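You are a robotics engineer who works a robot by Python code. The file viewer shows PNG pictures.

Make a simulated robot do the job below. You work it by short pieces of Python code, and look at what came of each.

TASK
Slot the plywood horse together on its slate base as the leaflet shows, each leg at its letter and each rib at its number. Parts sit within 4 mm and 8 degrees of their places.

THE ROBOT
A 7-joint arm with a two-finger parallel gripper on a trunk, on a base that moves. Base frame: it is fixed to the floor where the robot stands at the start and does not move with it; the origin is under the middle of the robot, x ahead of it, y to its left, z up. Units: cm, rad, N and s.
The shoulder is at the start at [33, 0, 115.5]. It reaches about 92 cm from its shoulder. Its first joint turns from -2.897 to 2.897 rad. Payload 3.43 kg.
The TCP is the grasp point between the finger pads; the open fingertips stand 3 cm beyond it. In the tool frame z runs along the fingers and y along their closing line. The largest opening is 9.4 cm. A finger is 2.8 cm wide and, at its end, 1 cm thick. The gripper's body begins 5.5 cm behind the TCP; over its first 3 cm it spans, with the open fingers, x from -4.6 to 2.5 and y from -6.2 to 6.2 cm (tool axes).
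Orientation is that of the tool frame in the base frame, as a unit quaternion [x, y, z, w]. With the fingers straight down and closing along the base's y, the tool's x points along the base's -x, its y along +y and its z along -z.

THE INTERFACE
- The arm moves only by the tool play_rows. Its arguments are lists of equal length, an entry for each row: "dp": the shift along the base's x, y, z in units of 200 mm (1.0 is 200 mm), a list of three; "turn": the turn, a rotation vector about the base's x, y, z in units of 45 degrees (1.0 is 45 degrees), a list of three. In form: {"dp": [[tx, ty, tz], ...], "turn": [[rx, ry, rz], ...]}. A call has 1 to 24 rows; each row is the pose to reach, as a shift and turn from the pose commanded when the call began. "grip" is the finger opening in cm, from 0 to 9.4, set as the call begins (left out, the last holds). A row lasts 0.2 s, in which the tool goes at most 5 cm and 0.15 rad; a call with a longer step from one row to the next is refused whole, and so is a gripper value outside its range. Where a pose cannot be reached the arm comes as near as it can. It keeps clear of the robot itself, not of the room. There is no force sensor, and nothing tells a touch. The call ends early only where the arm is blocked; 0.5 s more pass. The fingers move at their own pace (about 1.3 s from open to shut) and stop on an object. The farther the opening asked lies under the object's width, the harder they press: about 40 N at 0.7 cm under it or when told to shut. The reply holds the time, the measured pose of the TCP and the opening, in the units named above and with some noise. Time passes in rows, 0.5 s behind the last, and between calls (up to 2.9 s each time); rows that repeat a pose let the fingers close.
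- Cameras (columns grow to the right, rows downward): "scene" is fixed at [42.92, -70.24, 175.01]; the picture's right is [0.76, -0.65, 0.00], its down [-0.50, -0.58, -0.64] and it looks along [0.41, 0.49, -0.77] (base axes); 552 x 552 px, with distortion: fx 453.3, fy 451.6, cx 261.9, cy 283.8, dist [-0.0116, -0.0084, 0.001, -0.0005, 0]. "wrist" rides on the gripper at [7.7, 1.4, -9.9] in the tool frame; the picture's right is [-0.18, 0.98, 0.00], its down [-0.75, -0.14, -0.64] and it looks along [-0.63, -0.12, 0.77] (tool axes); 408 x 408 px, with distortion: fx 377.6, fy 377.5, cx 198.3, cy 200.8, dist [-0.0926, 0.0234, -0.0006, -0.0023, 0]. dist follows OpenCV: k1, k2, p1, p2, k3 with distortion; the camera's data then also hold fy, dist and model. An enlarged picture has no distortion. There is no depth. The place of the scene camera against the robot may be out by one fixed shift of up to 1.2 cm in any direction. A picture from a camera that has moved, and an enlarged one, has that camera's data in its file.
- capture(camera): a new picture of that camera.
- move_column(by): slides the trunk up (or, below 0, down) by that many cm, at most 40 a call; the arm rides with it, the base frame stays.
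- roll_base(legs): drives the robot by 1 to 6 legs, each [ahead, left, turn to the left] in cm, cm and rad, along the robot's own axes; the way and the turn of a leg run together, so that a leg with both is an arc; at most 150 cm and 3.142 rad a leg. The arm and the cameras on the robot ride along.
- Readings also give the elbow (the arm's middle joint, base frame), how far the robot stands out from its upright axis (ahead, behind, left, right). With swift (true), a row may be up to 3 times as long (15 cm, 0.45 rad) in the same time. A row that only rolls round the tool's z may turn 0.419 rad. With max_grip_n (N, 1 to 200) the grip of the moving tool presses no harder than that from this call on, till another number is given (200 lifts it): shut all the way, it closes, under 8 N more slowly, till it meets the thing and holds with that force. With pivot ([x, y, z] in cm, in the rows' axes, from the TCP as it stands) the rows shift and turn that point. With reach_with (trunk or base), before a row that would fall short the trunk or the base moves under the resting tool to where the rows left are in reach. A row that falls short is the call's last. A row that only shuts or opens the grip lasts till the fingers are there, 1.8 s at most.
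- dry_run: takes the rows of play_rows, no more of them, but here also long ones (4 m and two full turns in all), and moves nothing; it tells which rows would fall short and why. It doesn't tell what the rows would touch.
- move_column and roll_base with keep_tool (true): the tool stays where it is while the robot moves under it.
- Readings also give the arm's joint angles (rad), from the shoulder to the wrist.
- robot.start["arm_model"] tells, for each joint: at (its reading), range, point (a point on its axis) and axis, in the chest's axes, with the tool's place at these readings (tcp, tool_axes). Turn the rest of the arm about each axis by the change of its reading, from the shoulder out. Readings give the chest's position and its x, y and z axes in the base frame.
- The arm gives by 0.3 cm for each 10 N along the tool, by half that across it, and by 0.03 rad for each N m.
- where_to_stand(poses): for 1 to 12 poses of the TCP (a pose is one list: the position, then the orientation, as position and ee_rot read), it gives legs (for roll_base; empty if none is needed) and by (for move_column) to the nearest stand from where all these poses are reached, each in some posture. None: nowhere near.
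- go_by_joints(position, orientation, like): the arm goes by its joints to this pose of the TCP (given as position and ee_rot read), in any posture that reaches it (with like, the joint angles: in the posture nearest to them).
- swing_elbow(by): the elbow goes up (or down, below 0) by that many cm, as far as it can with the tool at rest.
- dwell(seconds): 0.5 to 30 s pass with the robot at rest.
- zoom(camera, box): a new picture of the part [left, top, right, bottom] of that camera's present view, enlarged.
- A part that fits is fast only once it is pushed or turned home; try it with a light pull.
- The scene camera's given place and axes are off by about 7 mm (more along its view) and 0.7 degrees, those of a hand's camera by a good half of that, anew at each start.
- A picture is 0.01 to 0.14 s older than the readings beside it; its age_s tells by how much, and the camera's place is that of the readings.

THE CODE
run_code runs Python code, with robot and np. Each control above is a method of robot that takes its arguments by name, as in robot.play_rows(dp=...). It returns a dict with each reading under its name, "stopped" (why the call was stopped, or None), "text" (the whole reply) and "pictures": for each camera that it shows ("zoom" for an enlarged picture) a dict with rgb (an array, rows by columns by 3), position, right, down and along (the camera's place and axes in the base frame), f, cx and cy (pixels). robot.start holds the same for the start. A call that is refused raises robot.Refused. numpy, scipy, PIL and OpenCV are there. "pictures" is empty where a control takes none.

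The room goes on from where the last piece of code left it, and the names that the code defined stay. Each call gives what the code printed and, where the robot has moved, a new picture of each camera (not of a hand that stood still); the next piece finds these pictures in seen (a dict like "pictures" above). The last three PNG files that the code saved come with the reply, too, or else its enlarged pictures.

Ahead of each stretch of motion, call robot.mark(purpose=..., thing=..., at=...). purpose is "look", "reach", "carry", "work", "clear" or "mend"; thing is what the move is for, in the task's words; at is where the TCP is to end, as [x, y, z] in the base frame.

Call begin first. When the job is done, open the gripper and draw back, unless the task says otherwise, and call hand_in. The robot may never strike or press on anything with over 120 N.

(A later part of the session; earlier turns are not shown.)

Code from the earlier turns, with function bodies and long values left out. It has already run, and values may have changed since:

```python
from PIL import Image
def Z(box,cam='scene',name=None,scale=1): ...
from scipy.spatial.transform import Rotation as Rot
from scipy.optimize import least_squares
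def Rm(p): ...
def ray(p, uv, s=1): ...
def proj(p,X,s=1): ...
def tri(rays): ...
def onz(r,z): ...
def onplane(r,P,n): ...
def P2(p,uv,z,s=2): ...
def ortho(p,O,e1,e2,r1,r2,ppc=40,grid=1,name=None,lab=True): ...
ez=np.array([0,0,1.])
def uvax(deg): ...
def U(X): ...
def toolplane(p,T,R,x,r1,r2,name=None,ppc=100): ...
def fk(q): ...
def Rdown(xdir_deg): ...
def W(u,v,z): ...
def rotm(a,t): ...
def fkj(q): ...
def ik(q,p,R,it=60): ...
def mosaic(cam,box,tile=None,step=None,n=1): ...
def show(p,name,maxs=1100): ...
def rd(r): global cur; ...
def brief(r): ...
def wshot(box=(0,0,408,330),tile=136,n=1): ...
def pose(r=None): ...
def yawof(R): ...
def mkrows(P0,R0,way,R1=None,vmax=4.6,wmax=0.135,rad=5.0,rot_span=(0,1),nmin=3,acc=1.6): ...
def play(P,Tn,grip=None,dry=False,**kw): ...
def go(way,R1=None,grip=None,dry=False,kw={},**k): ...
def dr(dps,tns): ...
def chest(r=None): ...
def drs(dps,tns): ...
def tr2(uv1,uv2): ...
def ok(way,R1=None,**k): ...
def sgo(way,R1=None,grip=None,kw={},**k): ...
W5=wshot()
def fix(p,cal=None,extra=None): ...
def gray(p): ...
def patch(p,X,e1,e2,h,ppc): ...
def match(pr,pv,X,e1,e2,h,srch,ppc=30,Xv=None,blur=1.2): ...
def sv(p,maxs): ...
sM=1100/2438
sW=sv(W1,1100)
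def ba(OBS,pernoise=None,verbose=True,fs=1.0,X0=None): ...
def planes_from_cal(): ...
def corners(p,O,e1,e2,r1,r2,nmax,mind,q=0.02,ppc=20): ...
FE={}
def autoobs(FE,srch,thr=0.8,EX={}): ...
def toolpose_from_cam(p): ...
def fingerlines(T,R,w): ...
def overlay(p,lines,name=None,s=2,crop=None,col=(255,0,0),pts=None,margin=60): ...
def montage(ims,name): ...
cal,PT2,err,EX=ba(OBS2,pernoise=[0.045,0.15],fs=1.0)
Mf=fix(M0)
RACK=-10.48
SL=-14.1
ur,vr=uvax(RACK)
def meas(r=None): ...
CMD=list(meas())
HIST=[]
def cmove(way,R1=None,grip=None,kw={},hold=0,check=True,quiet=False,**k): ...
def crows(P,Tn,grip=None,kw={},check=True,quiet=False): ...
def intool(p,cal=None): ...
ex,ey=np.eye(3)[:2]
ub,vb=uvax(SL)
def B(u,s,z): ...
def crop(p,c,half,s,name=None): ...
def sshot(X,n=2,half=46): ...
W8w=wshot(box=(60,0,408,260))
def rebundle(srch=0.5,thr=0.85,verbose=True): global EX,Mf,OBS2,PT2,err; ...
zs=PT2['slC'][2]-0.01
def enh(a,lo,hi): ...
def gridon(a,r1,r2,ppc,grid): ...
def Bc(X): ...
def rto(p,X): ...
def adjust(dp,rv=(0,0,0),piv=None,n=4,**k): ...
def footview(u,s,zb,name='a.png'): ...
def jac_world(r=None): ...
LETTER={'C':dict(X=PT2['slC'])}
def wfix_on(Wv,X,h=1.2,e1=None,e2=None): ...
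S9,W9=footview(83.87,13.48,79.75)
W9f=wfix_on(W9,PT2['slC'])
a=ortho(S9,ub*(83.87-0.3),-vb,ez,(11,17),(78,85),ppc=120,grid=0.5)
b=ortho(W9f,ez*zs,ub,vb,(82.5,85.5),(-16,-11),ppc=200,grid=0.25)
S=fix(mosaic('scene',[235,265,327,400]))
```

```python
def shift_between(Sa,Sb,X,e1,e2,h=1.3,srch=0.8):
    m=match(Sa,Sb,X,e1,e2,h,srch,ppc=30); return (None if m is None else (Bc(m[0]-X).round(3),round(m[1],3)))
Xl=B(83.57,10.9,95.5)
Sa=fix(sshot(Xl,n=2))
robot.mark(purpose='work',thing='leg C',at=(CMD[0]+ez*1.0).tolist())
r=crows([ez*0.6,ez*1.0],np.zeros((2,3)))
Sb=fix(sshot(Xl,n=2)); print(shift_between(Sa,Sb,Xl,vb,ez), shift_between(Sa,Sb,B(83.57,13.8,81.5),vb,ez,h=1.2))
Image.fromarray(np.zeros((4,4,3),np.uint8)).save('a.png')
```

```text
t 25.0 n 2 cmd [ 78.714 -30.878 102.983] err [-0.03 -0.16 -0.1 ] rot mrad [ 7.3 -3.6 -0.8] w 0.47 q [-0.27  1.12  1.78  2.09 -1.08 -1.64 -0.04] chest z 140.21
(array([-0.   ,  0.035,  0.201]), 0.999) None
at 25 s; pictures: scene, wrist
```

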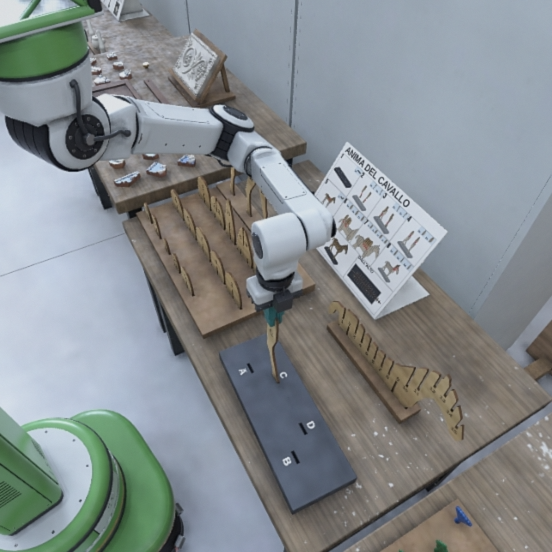

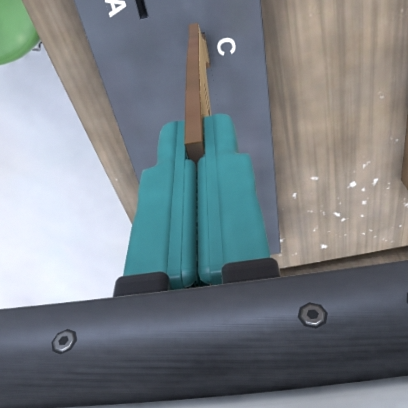

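```python
robot.mark(purpose='work',thing='leg C',at=(CMD[0]-ez*1.4).tolist())
Wa=wshot(box=(164,90,232,158),tile=68)
zz=[0.8,1.5,1.5,0.7,-0.1,-0.8,-1.4,-1.4]
r=crows([ez*z for z in zz],np.zeros((len(zz),3)))
Sc=fix(sshot(Xl,n=2)); print(shift_between(Sa,Sc,Xl,vb,ez))
Wb=wshot(box=(164,90,232,158),tile=68)
Sf=fix(sshot(B(83.57,13.8,81.5),n=2))
montage([Wa['rgb'],Wb['rgb'],ortho(Sf,ub*(83.87-0.3),-vb,ez,(11,17),(78,84),ppc=80,grid=0.5)],'a.png')
```

```text
t 26.8 n 8 cmd [ 78.714 -30.878 101.583] err [-0.04 -0.15  0.95] rot mrad [-4.8 -2.4 -2.2] w 0.5 q [-0.28  1.12  1.79  2.08 -1.07 -1.61 -0.03] chest z 140.47
(array([ 0.   , -0.008, -0.136]), 0.977)
at 27 s; pictures: scene, wrist, a.png
```

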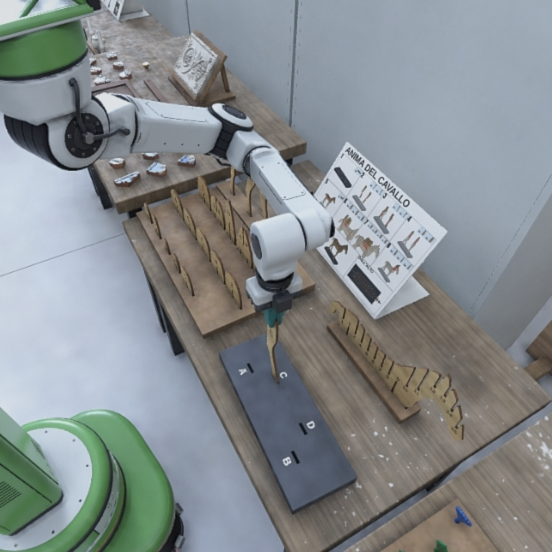

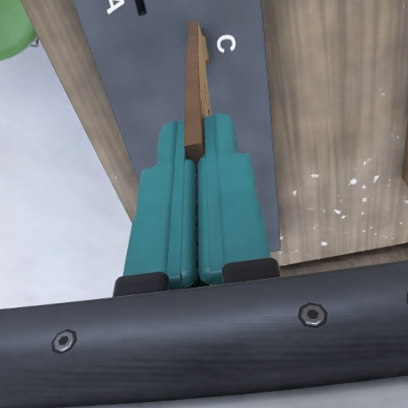

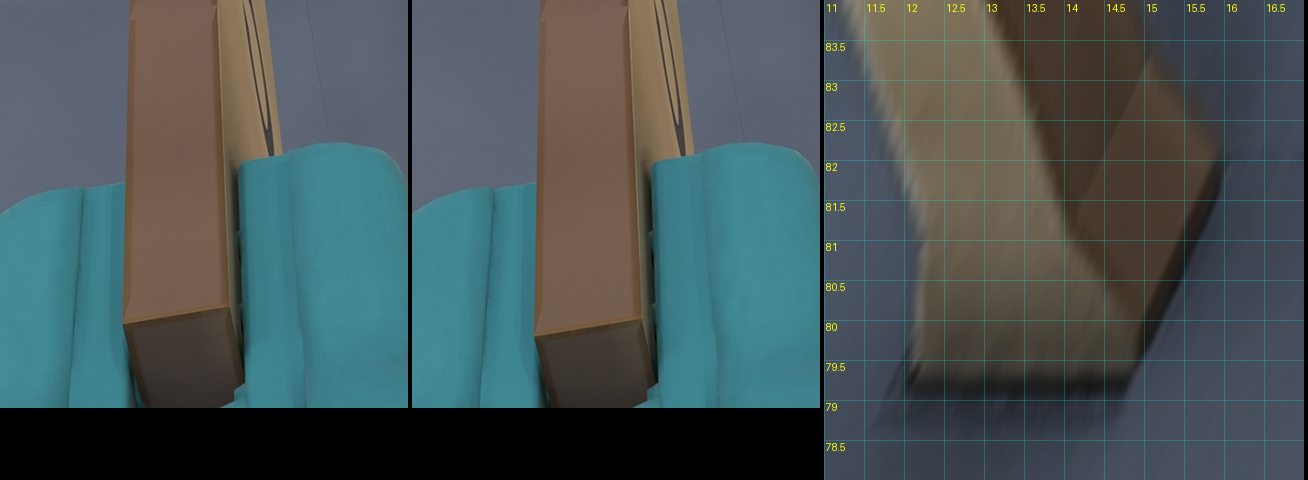

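```python
r=crows([ez*0.7,ez*1.2],np.zeros((2,3)))
Sd=fix(sshot(Xl,n=2)); Sg=fix(sshot(B(83.57,13.8,81.5),n=2))
print(shift_between(Sc,Sd,Xl,vb,ez), shift_between(Sf,Sg,B(83.57,14.3,81.6),vb,ez,h=1.0,srch=0.5))
montage([ortho(S,ub*(83.87-0.3),-vb,ez,(11,17),(78,84),ppc=80,grid=0.5) for S in (Sf,Sg)],'a.png')
```

```text
t 27.8 n 2 cmd [ 78.714 -30.878 102.783] err [-0.01 -0.16 -0.06] rot mrad [-3.2  0.1 -2.1] w 0.51 q [-0.28  1.12  1.79  2.09 -1.08 -1.61 -0.03] chest z 140.48
(array([0.   , 0.06 , 0.245]), 0.995) (array([ 0.   , -0.005,  0.16 ]), 0.998)
at 28 s; pictures: scene, wrist, a.png
```

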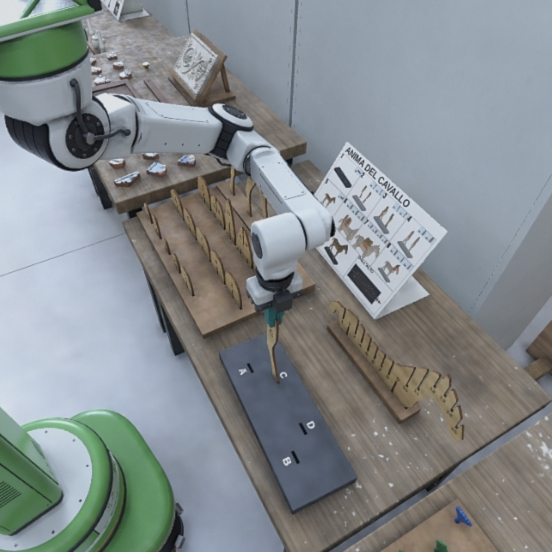

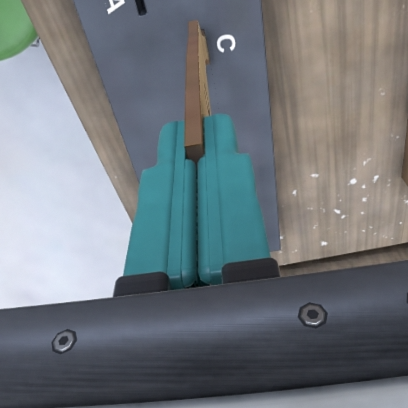

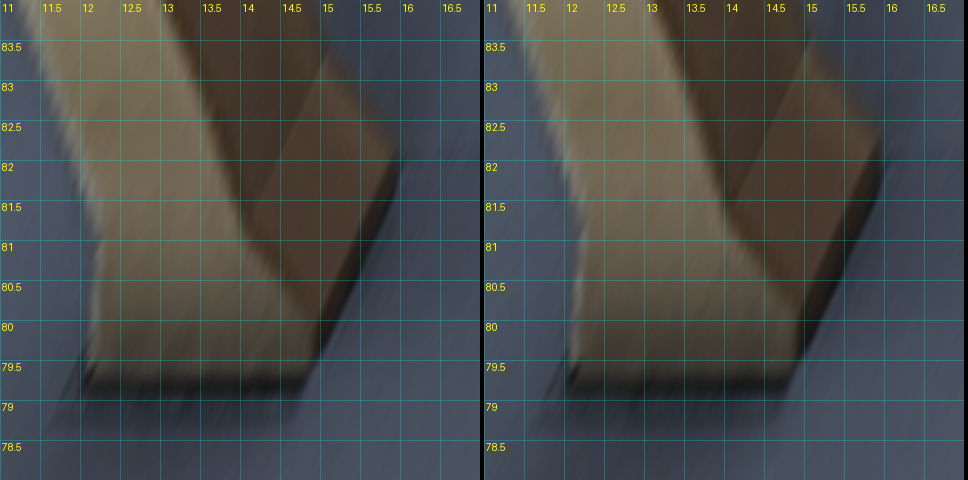

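```python
robot.mark(purpose='carry',thing='leg C',at=(CMD[0]-ez*0.35).tolist())
r=adjust(-ez*0.35,ub*0.005,n=2)
robot.mark(purpose='clear',thing='leg C',at=(CMD[0]+ez*5).tolist())
r=crows(np.zeros((1,3)),np.zeros((1,3)),grip=3.0)
# leg D: top slot centre
uD=PT2['D']@ur+0.295
gD=W(uD,45.48,102.25); print(gD)
p0=CMD[0].copy()
robot.mark(purpose='reach',thing='leg D',at=gD.tolist())
r=cmove([p0+ez*8,W(94,20,110),gD+ez*8,gD],Rdown(90+RACK),rad=[4,12,4],rot_span=(0.1,0.8))
def grasp_check(name='a.png',ztop=0.5):
    Wv=wshot(box=(130,60,266,260),tile=136); q=intool(Wv); return Wv,ortho(q,np.array([0,0,ztop]),ey,ex,(-1.5,1.5),(-2.5,2.5),ppc=160,grid=0.25)
Wv,a=grasp_check(ztop=0.55)
S=fix(mosaic('scene',[235,275,327,400]))
b=ortho(S,ub*(83.87-0.3),-vb,ez,(7,17),(77,105),ppc=40)
montage([a,b],'a.png')
```

```text
t 28.7 n 2 cmd [ 78.714 -30.878 102.433] err [-0.12 -0.12  0.1 ] rot mrad [-9.2  5.2 -2. ] w 0.51 q [-0.28  1.12  1.79  2.08 -1.07 -1.61 -0.03] chest z 140.5
t 29.5 n 1 cmd [ 78.714 -30.878 102.433] err [ 0.01 -0.21 -0.1 ] rot mrad [3.9 2.1 1.3] w 3.0 q [-0.27  1.12  1.79  2.07 -1.07 -1.62 -0.03] chest z 140.49
[110.755  25.764 102.25 ]
t 34.0 n 20 cmd [110.755  25.764 102.25 ] err [ 0.   -0.12 -0.27] rot mrad [ 4.3  4.7 -5. ] w 3.0 q [-1.06  1.32  1.68  0.89 -1.44 -1.34  1.9 ] chest z 140.49
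at 34 s; pictures: scene, wrist, a.png
```

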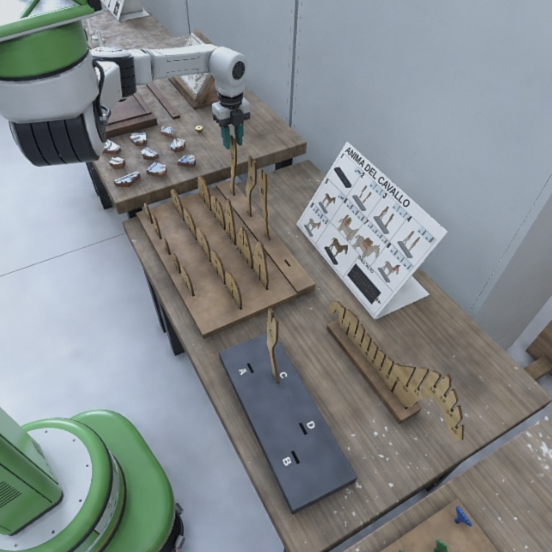

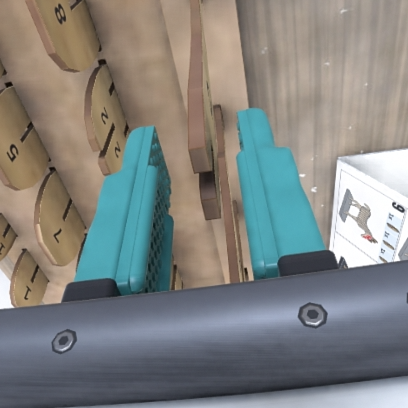

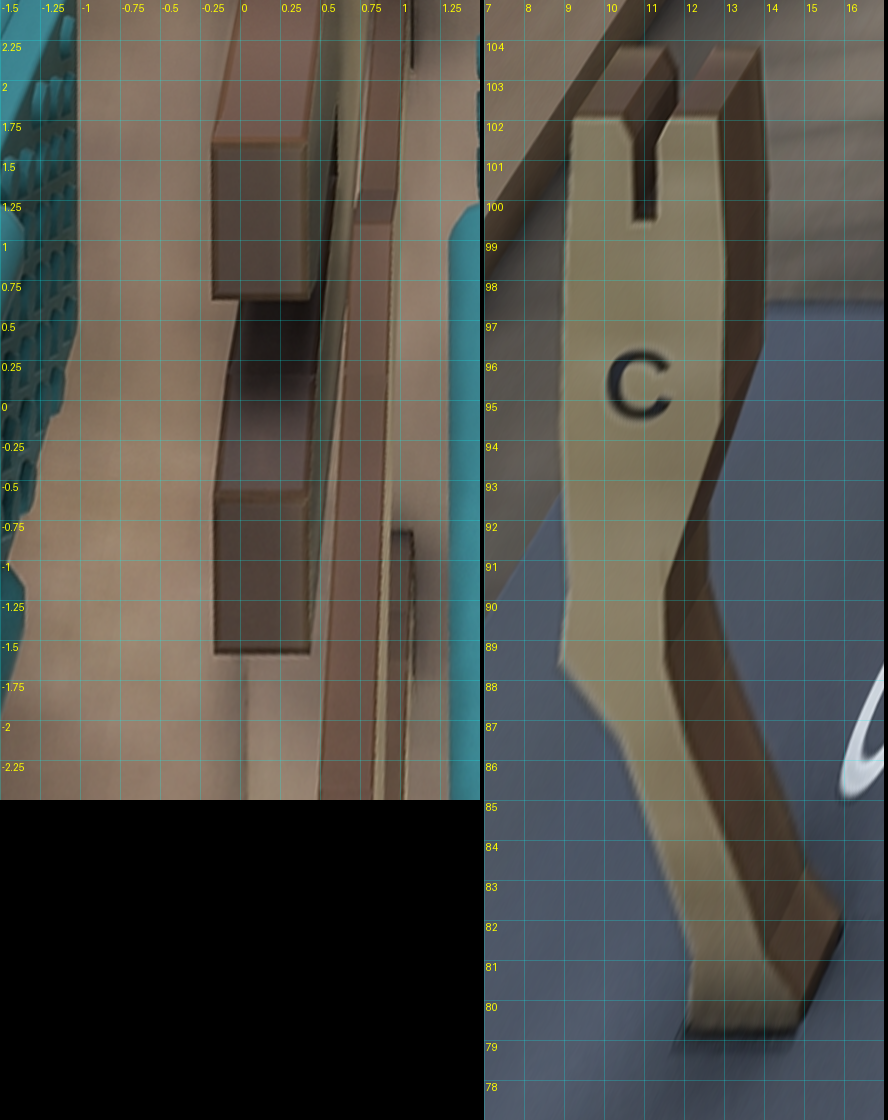

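```python
W5f=fix(W5,extra=EX[5]); W8wf=fix(W8w,extra=EX[8])
def sp(p,uv,s): return ray(p,(np.array(uv)+.5)/s-.5)
# stand's corners
print(tri([sp(W5f,(571,514),sW),sp(Mf,(572,552),sM)]))
print(tri([sp(W8wf,(981,523),1),sp(Mf,(768,811),sM)]))
a=crop(Mf,np.array([572,556])/sM,(60,60),5); b=crop(Mf,np.array([770,812])/sM,(60,60),5); c=crop(W5f,np.array([600,500])/sW,(75,75),4)
montage([a['rgb'],b['rgb'],c['rgb']],'a.png')
```

```text
(array([ 99.19 , -29.326,  78.176]), [0.006104719312432288, 0.006104719312438489])
(array([ 93.584, -58.582,  78.351]), [0.09192189322811617, 0.09192189322809584])
at 34 s; pictures: a.png
```

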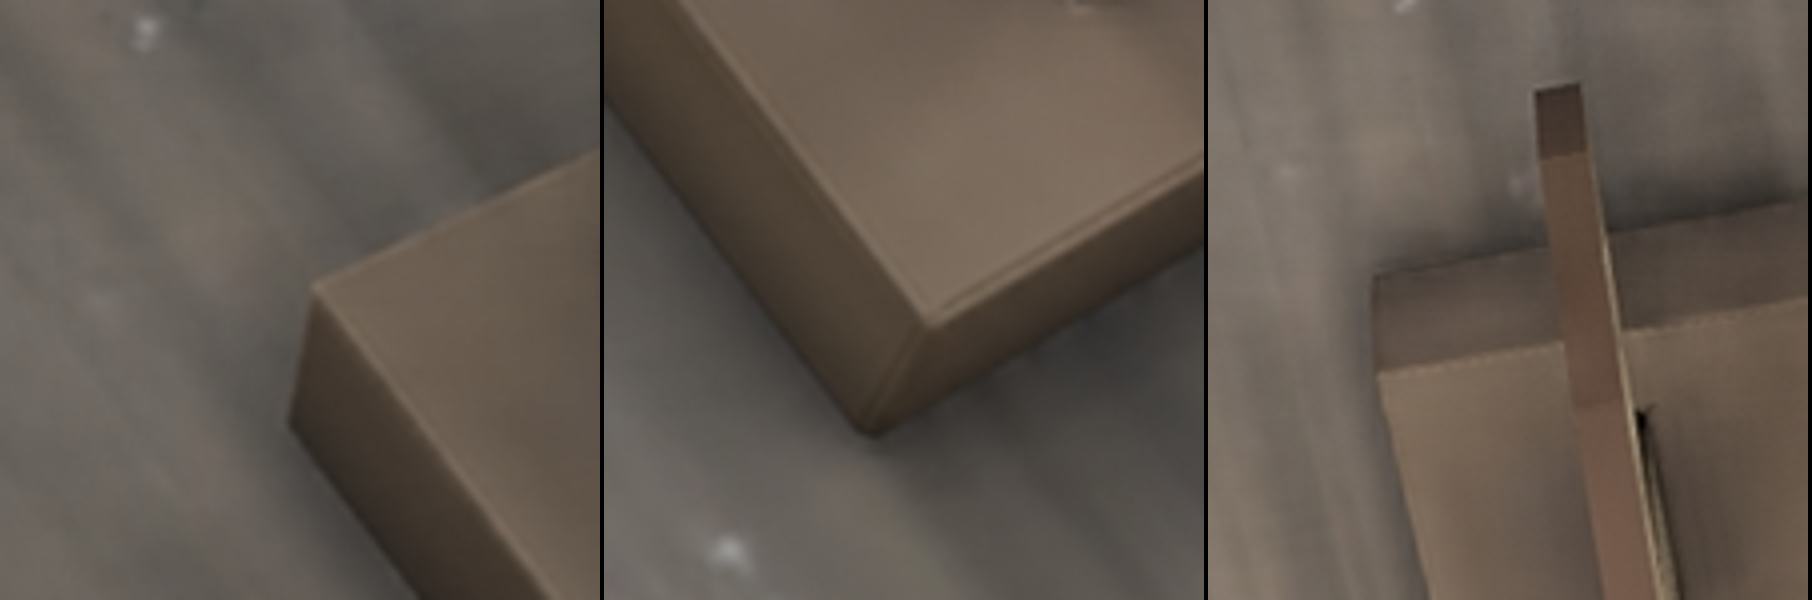

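```python
print(U(onz(ray(a,(318,287)),78.17)),U(onz(ray(b,(930-604,322)),78.17)),tri([ray(a,(318,287)),ray(c,(1380-1208,376))]))
for uv in [(1539,160),(1576,406)]:
    print([np.round(U(onz(ray(c,(uv[0]-1208,uv[1])),z)),2) for z in (83,85.3)])
ortho(Mf,ur*105.55,-vr,ez,(4,54),(76,102),ppc=32,name='a.png');
```

```text
(np.float64(102.80216111217857), np.float64(-11.05236523242197)) (np.float64(102.80430181021416), np.float64(-40.84630809510953)) (array([ 99.105, -29.545,  78.119]), [0.0012475786779862627, 0.0012475786780284655])
[array([105.64,  -4.55]), array([105.76,  -2.88])]
[array([105.49,  -8.09]), array([105.62,  -6.22])]
at 34 s; pictures: a.png
```

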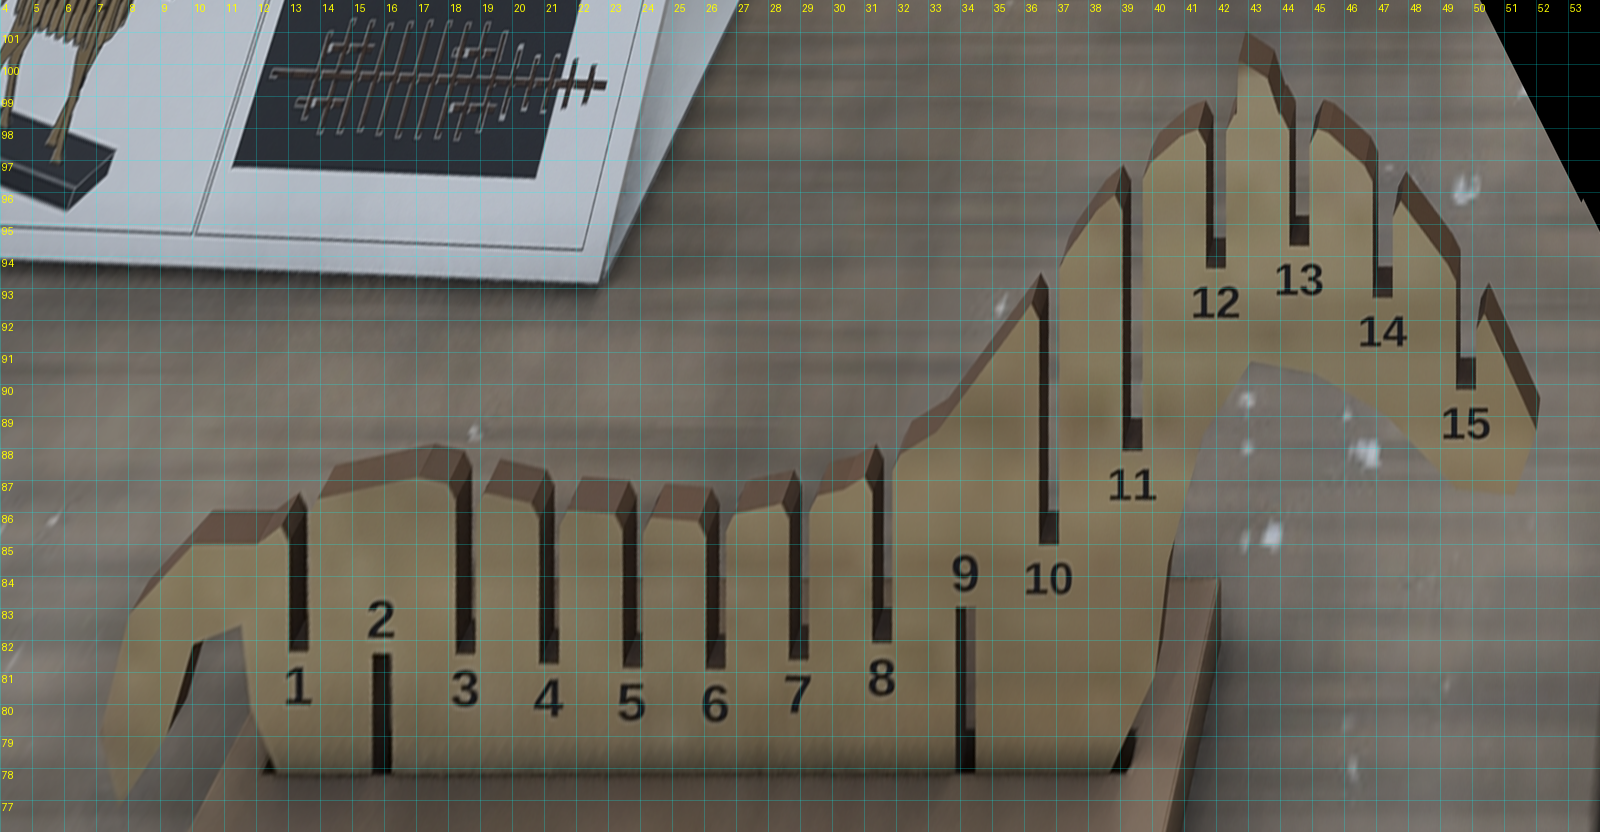

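```python
d=ur*0.12+ez*0.2
robot.mark(purpose='reach',thing='leg D',at=(CMD[0]+d).tolist())
r=crows([d]*5,np.zeros((5,3)),grip=0)
assert 0.35<r['width']<0.65
p0=CMD[0].copy(); h=B(83.87,29.2,105.9)
R1=Rot.from_rotvec(ub*-0.016).as_matrix()@Rdown(90+SL)
robot.mark(purpose='carry',thing='leg D',at=h.tolist())
r=cmove([p0+ez*6.5,W(99.3,42,109),W(99,2,110),h+ez*5,h],R1,rot_span=(0.5,0.9),rad=[3,3,10,2.5],vmax=4.3,acc=1.3)
def addletter(k,u,s):
    X=B(u,s,zs+0.01); LETTER[k]=dict(X=X)
addletter('D',85.85,27.05); addletter('A',77.5,8.45); addletter('B',77.5,31.85)
SLOT={'C':(83.87,13.48),'D':(83.87,27.06),'A':(79.52,8.48),'B':(79.50,31.86)}
def footshow(k,box=(150,0,260,68),name='a.png'):
    u,s=SLOT[k]; S=fix(sshot(B(u,s,82),n=3)); Wv=wshot(box=box,tile=68); Wf=wfix_on(Wv,LETTER[k]['X'],h=1.0)
    a=ortho(S,ub*(u-0.3),-vb,ez,(s-2.5,s+3.5),(78,85),ppc=120,grid=0.5)
    b=ortho(Wf,ez*zs,ub,vb,(u-1.5,u+1.5),(-s-2.5,-s+2.5),ppc=180,grid=0.25)
    montage([a,b],name); print('cam',Bc(Wf['position'])); return S,Wf
S,Wf=footshow('D',box=(150,0,260,100))
```

```text
t 35.1 n 5 cmd [110.873  25.742 102.45 ] err [-0.09 -0.2  -0.11] rot mrad [5.  3.7 2.1] w 0.52 q [-1.06  1.32  1.67  0.9  -1.44 -1.34  1.88] chest z 140.49
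t 41.3 n 26 cmd [ 74.23  -48.752 105.9  ] err [ 0.06 -0.36 -0.24] rot mrad [ 2.9 -2.7 -3.4] w 0.51 q [ 0.3   1.2   1.59  1.66 -1.2  -1.57 -0.15] chest z 140.44
no match
cam [ 85.359  21.35  115.392]
at 41 s; pictures: scene, wrist, a.png
```

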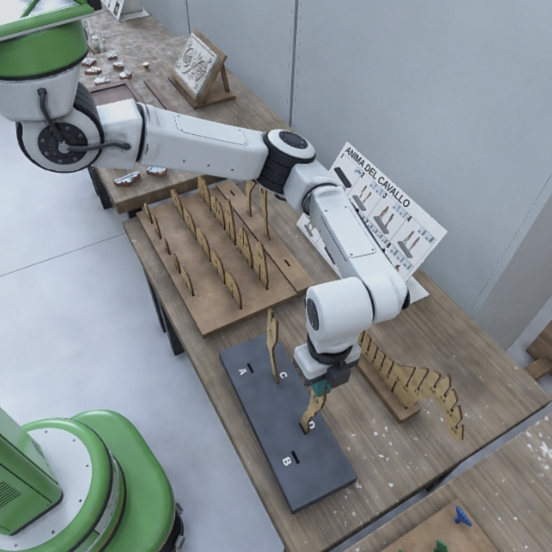

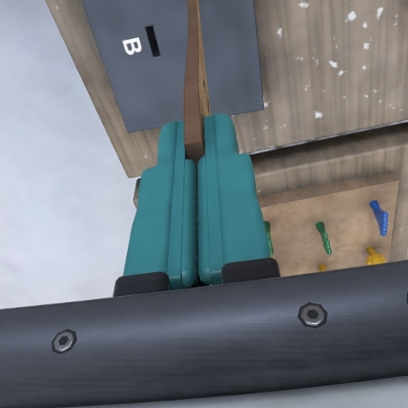

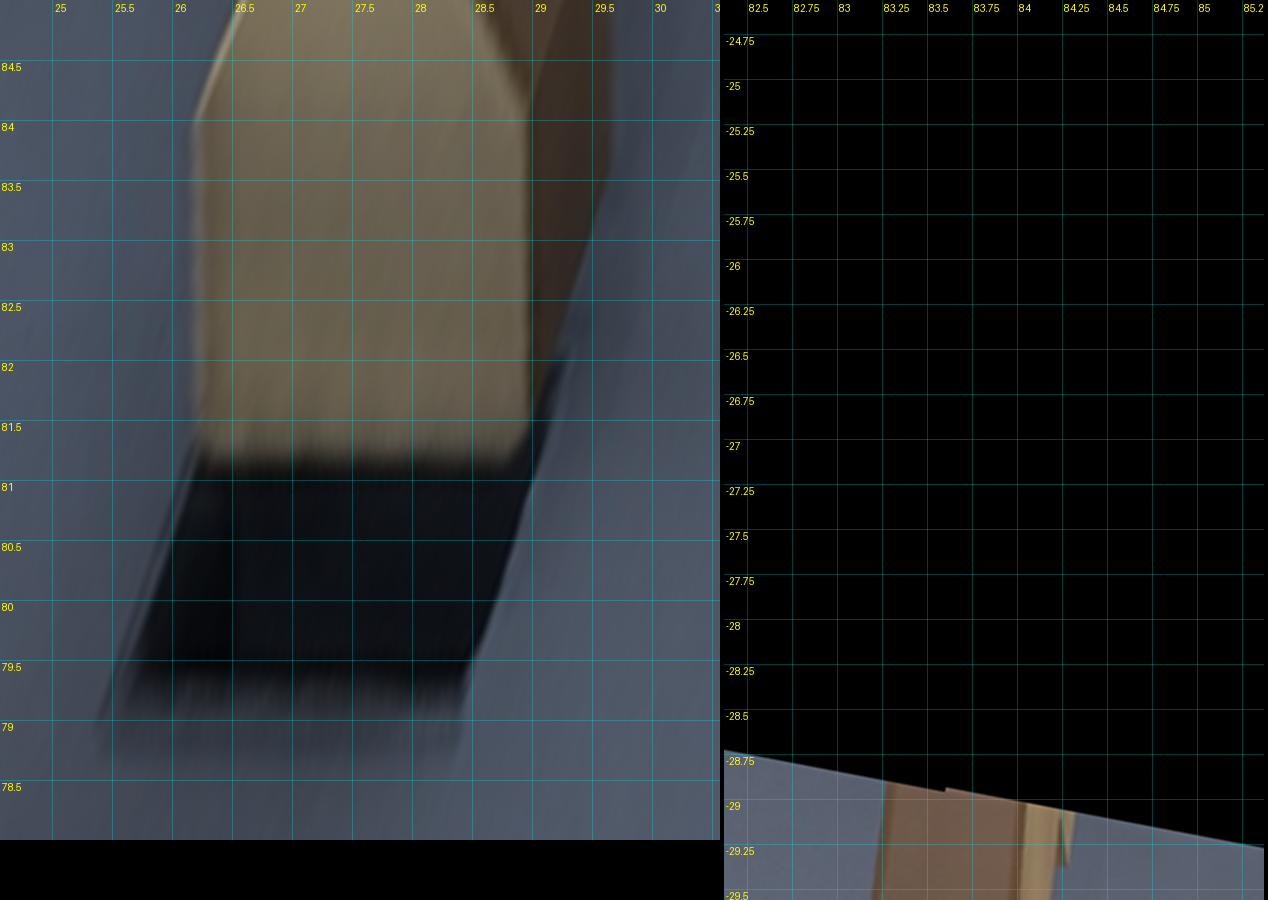

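```python
zt=75.985
MARKS=[(PT2[k],vr,ur,0.9) for k in PT2 if k[0] in 'TUV']
for k in 'ABCD':
    MARKS.append((LETTER[k]['X'],vr,ur,1.1))
for k in PT2:
    if k[0]=='L': MARKS.append((PT2[k],FE[k]['e1'],FE[k]['e2'],1.5))
for X in corners(Mf,ez*zt,-vr,ur,(0,58),(69,125),80,2.0,q=0.004):
    if min(np.linalg.norm(X-m[0]) for m in MARKS)>1.2:
        u_,v_=U(X); b=Bc(X)
        if 72.5<b[0]<91.5 and -2<b[1]<42: continue
        if u_>101.5 and 2<-v_<60 and u_<115: continue
        if u_>113: continue
        MARKS.append((X,vr,ur,0.9))
for u,s in [(74.25,1.15),(89.15,1.15),(74.25,40.8),(89.15,40.8)]: pass
print(len(MARKS))
def pnp(Wv,extra_marks=(),verbose=True,srch=0.45):
    Wf=fix(Wv); ob=[]
    for X,e1,e2,h in list(MARKS)+list(extra_marks):
        if np.dot(X-Wf['position'],Wf['along'])<5: continue
        uv=proj(Wf,X)[0]; H_,W_=Wf['rgb'].shape[:2]
        if not(0<uv[0]<W_ and 0<uv[1]<H_): continue
        m=match(Mf,Wf,X,e1,e2,h,srch)
        if m and m[1]>0.88: ob.append((X,proj(Wf,m[0])[0]))
    if not ob: print('pnp: no marks'); return Wf
    Xs=np.array([o[0] for o in ob]); uv=np.array([o[1] for o in ob]); sig=0.012*Wf['f']/np.linalg.norm(Xs-Wf['position'],axis=1)[:,None]
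    def res(x): return np.r_[((proj(fix(Wv,extra=x),Xs)-uv)/sig).ravel(),x[:3]/0.06,x[3:]/0.15]
    s=least_squares(res,np.zeros(6),loss='cauchy',f_scale=2.0,diff_step=None); s=least_squares(res,s.x,loss='cauchy',f_scale=2.0)
    e=np.linalg.norm(s.fun[:-6].reshape(-1,2),axis=1)
    if verbose: print('pnp n=%d inl=%d med=%.2f'%(len(e),(e<3).sum(),np.median(e)),s.x.round(3))
    out=fix(Wv,extra=s.x); out['tool']=toolpose_from_cam(fix(Wv,cal={'wrist':s.x})); return out
def tilt(R,yaw): return np.array([ub,vb,ez])@Rot.from_matrix(R@Rdown(yaw).T).as_rotvec()
Ww=wshot(box=(60,0,408,136)); Wp=pnp(Ww)
Wz=wshot(box=(170,0,238,68),tile=68); Wzf=dict(Wz,**{k:Wp[k] for k in ('position','right','down','along')})
print('tool',Bc(Wp['tool'][0]),tilt(Wp['tool'][1],90+SL))
b=ortho(Wzf,ez*zs,ub,vb,(83,85),(-31.5,-28.5),ppc=250,grid=0.25)
a=ortho(S,ub*(83.87+0.3),-vb,ez,(26.5,30),(78,85),ppc=120,grid=0.5)
montage([a,b,Wz['rgb']],'a.png')
```

```text
60
pnp n=9 inl=9 med=0.45 [ 0.05  -0.021 -0.063  0.01   0.106  0.075]
tool [ 84.121  29.462 105.697] [-0.013 -0.002 -0.003]
at 41 s; pictures: a.png
```

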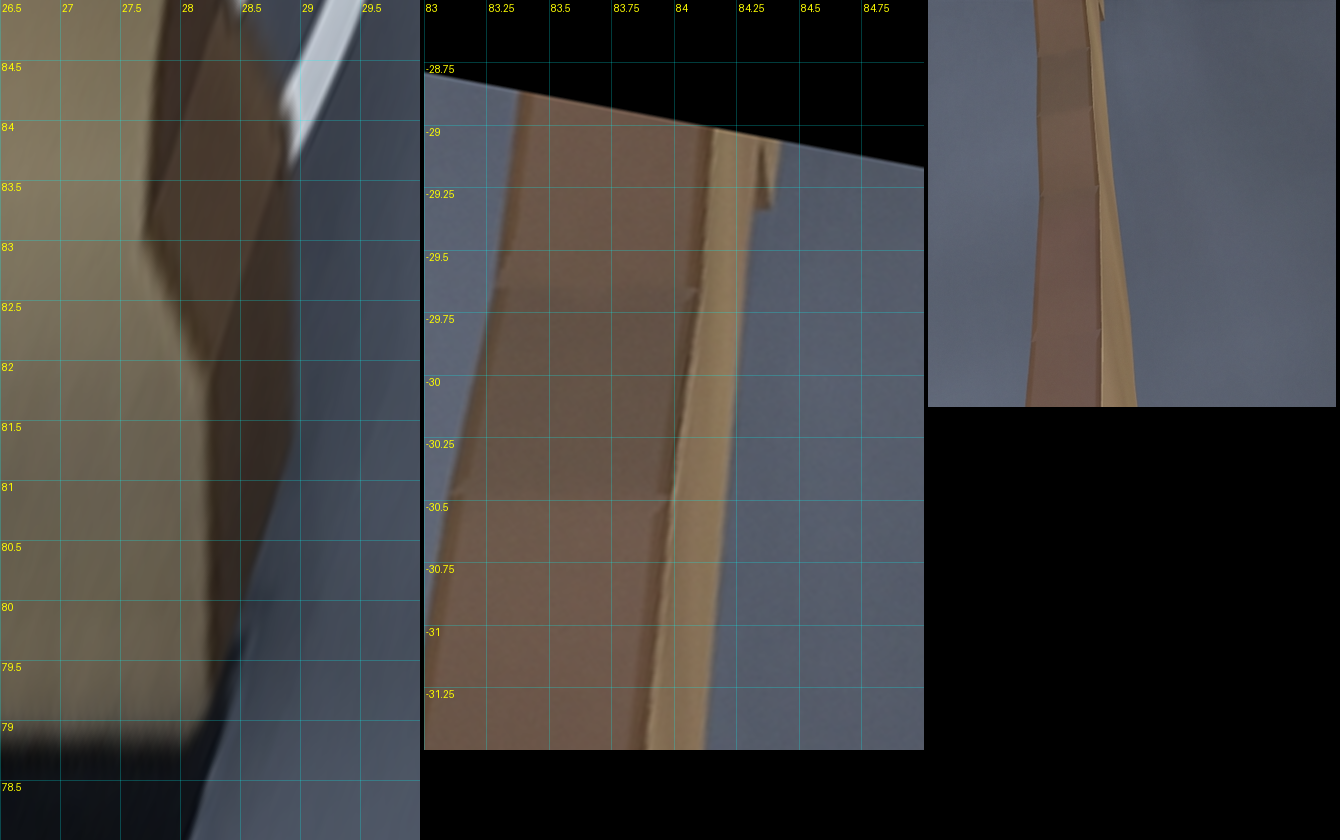

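```python
X,e=tri([rto(Wzf,B(84.39,29.34,zs)),rto(S,B(84.17,28.92,84.12))]); print('front +u corner',Bc(X),e)
uf=X@ub-0.6
for s_,z_ in [(28.97,84.12),(28.97,81.3),(26.17,84.0),(26.2,81.3),(27.5,81.15)]: print(Bc(onplane(rto(S,B(83.57,s_,z_)),ub*uf,ub)))
J=jac_world(); Js=J.copy(); Js[:3]/=30; Ji=np.linalg.pinv(Js)
for n,d in [('down',-ez),('+u',ub),('+s',-vb)]: print(n,Ji@np.r_[d/30,0,0,0]*1000)
print(np.array([ub,vb,ez])@J[3:])
```

```text
front +u corner [84.488 28.55  82.958] [0.003731187529024544, 0.003731187529027946]
[83.888 28.586 82.916]
[83.888 28.586 80.059]
[83.888 25.749 82.795]
[83.888 25.779 80.059]
[83.888 27.096 79.907]
down [ -0.637 -12.767  12.44  -10.588  13.86   14.185   6.206]
+u [ -6.496   4.122  -3.261 -21.797  -4.428   5.248  27.938]
+s [ 28.188   1.41   -9.262 -31.026  -1.874   2.674   4.059]
[[ 0.    -0.061  0.932 -0.357 -0.154 -0.988  0.001]
 [ 0.    -0.998 -0.057  0.043 -0.988  0.154 -0.011]
 [-1.    -0.    -0.359 -0.933  0.013 -0.002 -1.   ]]
at 41 s; pictures: none, as the robot has not moved
```

```python
robot.mark(purpose='carry',thing='leg D',at=(CMD[0]+B(-0.32,-0.11,-0.55)).tolist())
rows=[B(-0.45,-0.16,0),B(-0.45,-0.16,0),B(-0.36,-0.13,-0.35),B(-0.32,-0.11,-0.55)]
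r=crows(rows,np.zeros((4,3)))
S=fix(sshot(B(83.87,27.06,82),n=3)); Ww=wshot(box=(60,0,408,136)); Wp=pnp(Ww)
Wz=wshot(box=(170,0,238,68),tile=68); Wzf=dict(Wz,**{k:Wp[k] for k in ('position','right','down','along')})
print('tool',Bc(Wp['tool'][0]),tilt(Wp['tool'][1],90+SL),'cam',Bc(Wp['position']))
b=ortho(Wzf,ez*zs,ub,vb,(83,85),(-31.5,-28.5),ppc=250,grid=0.25)
a=ortho(S,ub*(83.87-0.3),-vb,ez,(24.5,30),(78,85),ppc=120,grid=0.5)
montage([a,b],'a.png')
```

```text
t 42.4 n 4 cmd [ 73.946 -48.568 105.35 ] err [ 0.09 -0.25 -0.14] rot mrad [ 1.7 -3.  -4.3] w 0.51 q [ 0.3   1.2   1.6   1.67 -1.19 -1.57 -0.16] chest z 140.44
pnp n=9 inl=9 med=0.38 [ 0.089 -0.008  0.024  0.029  0.131 -0.154]
tool [ 83.762  29.255 105.204] [-0.015 -0.002 -0.003] cam [ 85.062  21.08  114.919]
at 42 s; pictures: scene, wrist, a.png
```

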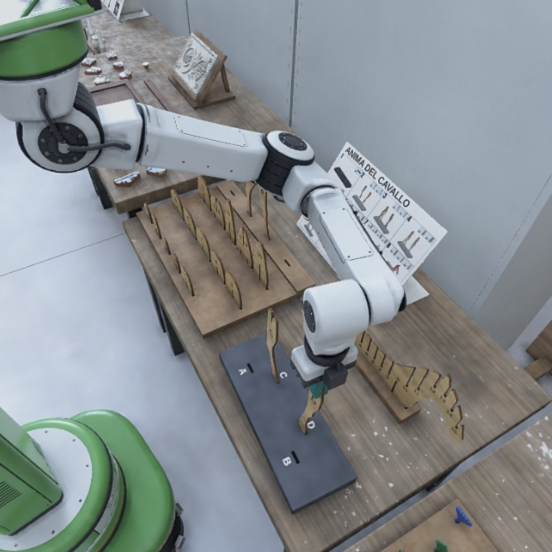

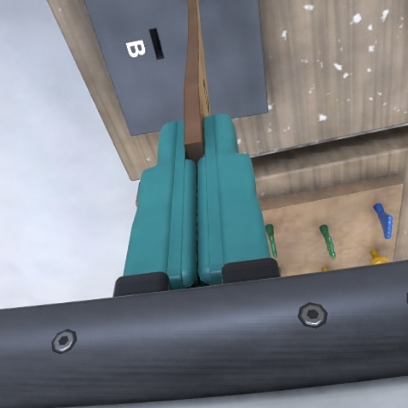

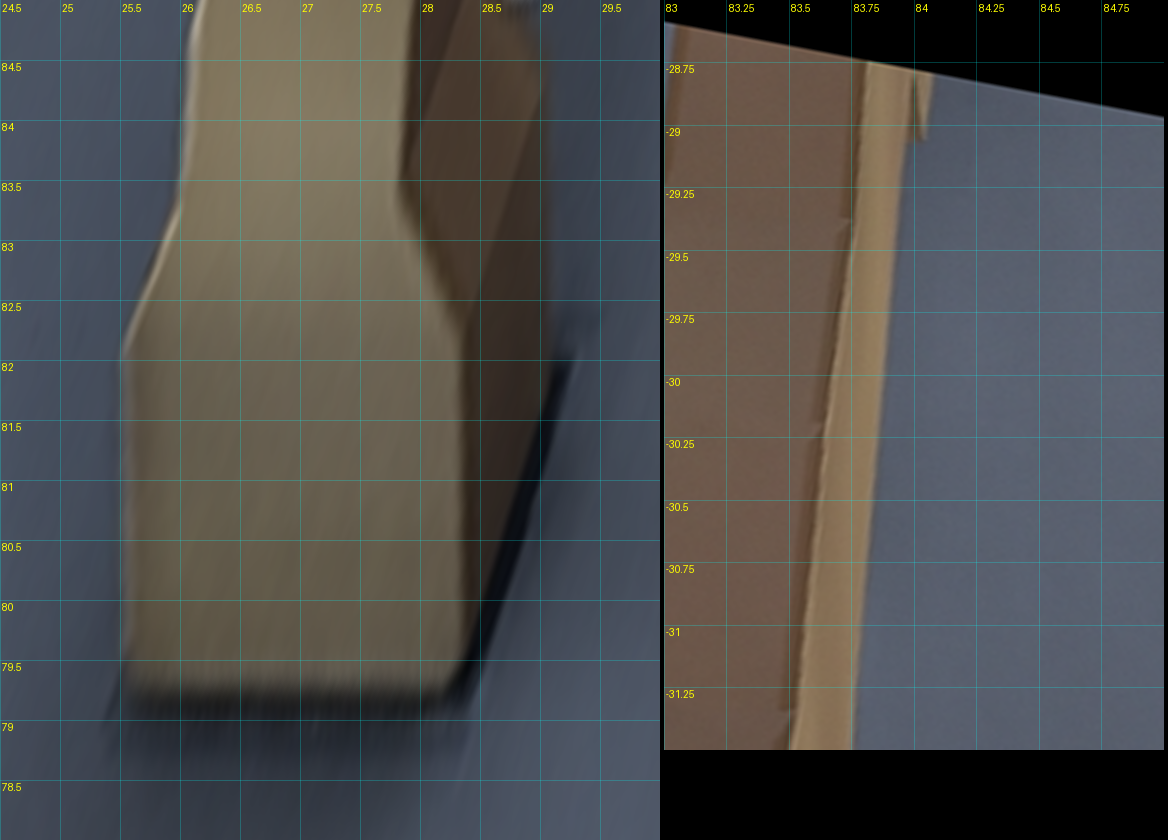

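```python
robot.mark(purpose='carry',thing='leg D',at=(CMD[0]-ez*2.6).tolist())
rows=[B(0.035,0.065,-0.06),B(0.035,0.065,-0.3),B(0.035,0.065,-0.8)]
r=crows(rows,np.zeros((3,3)))
ezz=HIST[-1][3][2]-CMD[0][2]
if ezz<0.1:
    # seat with the foot against the head-side wall; top to its place
    r=adjust(-ez*1.95+B(0,0.05,0),-ub*0.001,n=4)
    S=fix(mosaic('scene',[265,355,357,447]))
    ortho(S,ub*(83.87-0.3),-vb,ez,(23,33),(77,105),ppc=40,name='a.png');
```

```text
t 43.3 n 3 cmd [ 73.964 -48.639 104.55 ] err [ 0.01 -0.24 -0.16] rot mrad [ 2.4 -5.3 -3.5] w 0.51 q [ 0.3   1.18  1.61  1.66 -1.18 -1.56 -0.16] chest z 140.44
t 44.9 n 4 cmd [ 73.952 -48.688 102.6  ] err [ 0.04 -0.24  0.07] rot mrad [ 4.2 -4.7 -3.3] w 0.51 q [ 0.3   1.16  1.62  1.64 -1.15 -1.54 -0.14] chest z 140.45
at 45 s; pictures: scene, wrist, a.png
```

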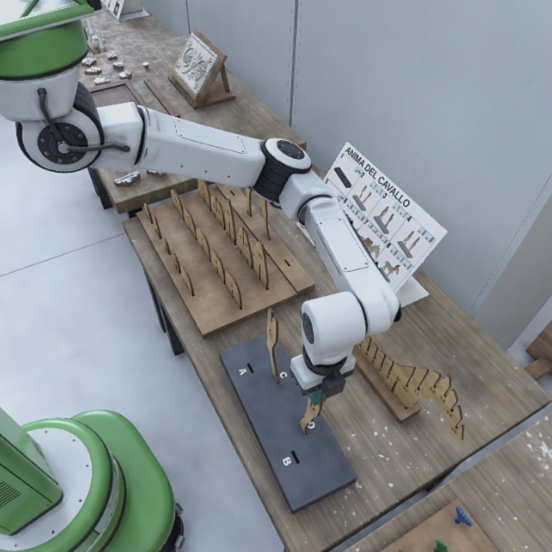

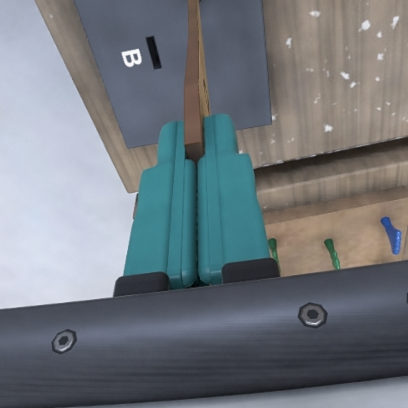

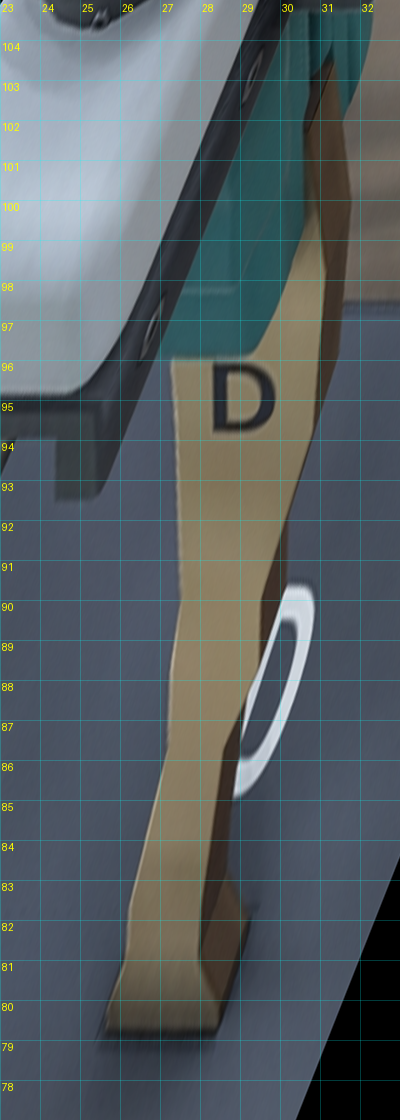

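```python
robot.mark(purpose='clear',thing='leg D',at=(CMD[0]+ez*5).tolist())
r=crows(np.zeros((1,3)),np.zeros((1,3)),grip=3.0)
gB=W(PT2['B']@ur+0.295+0.1,26.93+0.1,102.42)
p0=CMD[0].copy()
robot.mark(purpose='reach',thing='leg B',at=gB.tolist())
r=cmove([p0+ez*8,gB+ez*8,gB],Rdown(90+RACK),rad=[4,4],rot_span=(0.1,0.8))
Wv,a=grasp_check(ztop=0.55)
S=fix(mosaic('scene',[265,355,357,447]))
b=ortho(S,ub*(83.87-0.3),-vb,ez,(23,33),(77,105),ppc=40)
montage([a,b],'a.png')
```

```text
t 45.7 n 1 cmd [ 73.952 -48.688 102.6  ] err [ 0.02 -0.19 -0.16] rot mrad [ 4.5 -3.6 -3.6] w 2.98 q [ 0.3   1.16  1.63  1.64 -1.15 -1.54 -0.14] chest z 140.44
t 50.4 n 20 cmd [107.505   7.603 102.42 ] err [ 0.03 -0.11 -0.2 ] rot mrad [ 3.4  1.6 -4.1] w 2.98 q [-1.04  1.32  1.75  1.41 -1.34 -1.36  1.33] chest z 140.42
at 50 s; pictures: scene, wrist, a.png
```

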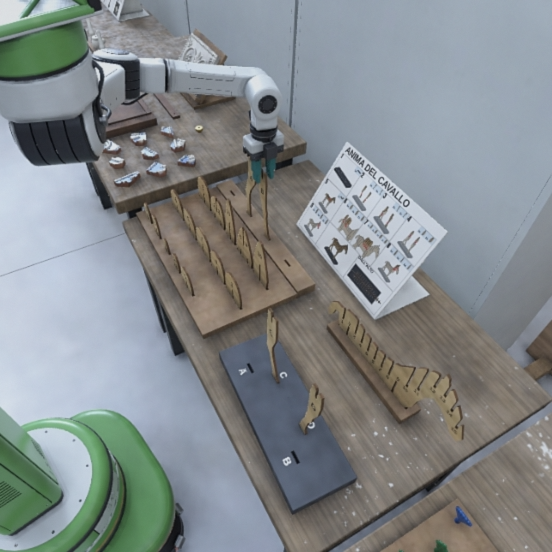

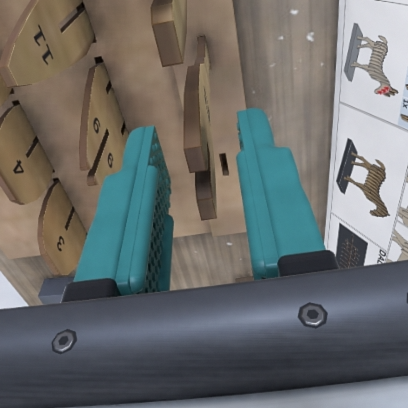

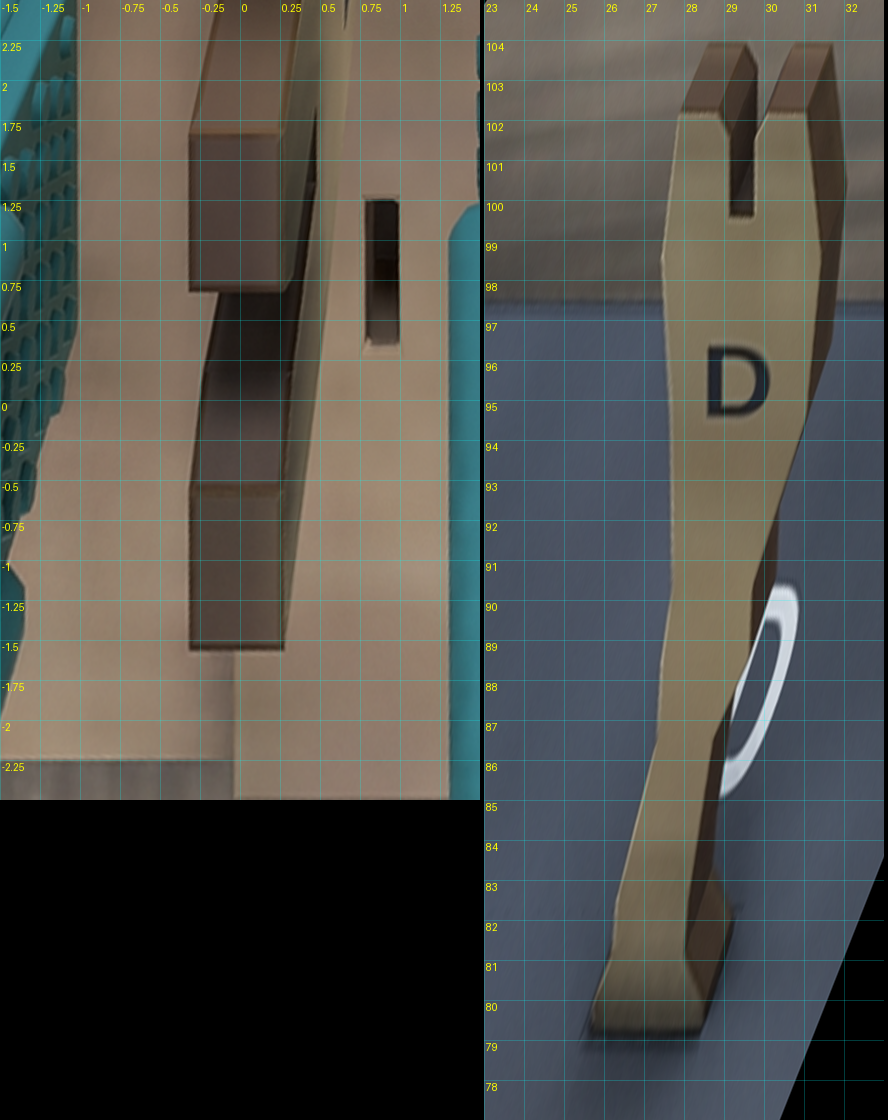

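```python
def close(dp=np.zeros(3)):
    r=crows([dp]*(5 if np.linalg.norm(dp)>0 else 1),np.zeros((5 if np.linalg.norm(dp)>0 else 1,3)),grip=0)
    assert 0.35<r['width']<0.68, r['width']
    return r
close()
p0=CMD[0].copy(); h=B(79.14,29.09,105.9)
R1=Rot.from_rotvec(ub*0.014).as_matrix()@Rdown(90+SL)
robot.mark(purpose='carry',thing='leg B',at=h.tolist())
r=cmove([p0+ez*6.5,W(99.3,23,109),W(99.3,-4,109),B(79,-0.8,109.5),h+ez*4.5,h],R1,rot_span=(0.3,0.7),rad=[3,3,6,5,2.5],vmax=4.4,acc=1.3)
S,Wf=footshow('B',box=(110,0,240,68))
```

```text
t 51.3 n 1 cmd [107.505   7.603 102.42 ] err [ 0.15 -0.1  -0.11] rot mrad [ 3.3  1.  -3.5] w 0.49 q [-1.04  1.32  1.75  1.41 -1.34 -1.36  1.33] chest z 140.42
t 56.6 n 24 cmd [ 69.669 -47.493 105.9  ] err [ 0.04 -0.17 -0.07] rot mrad [1.4 1.3 5.8] w 0.48 q [ 0.35  1.18  1.59  1.75 -1.18 -1.63 -0.29] chest z 140.46
wrist shift [0.244 0.086 0.   ] ncc 0.99
cam [ 80.679  21.339 115.732]
at 57 s; pictures: scene, wrist, a.png
```

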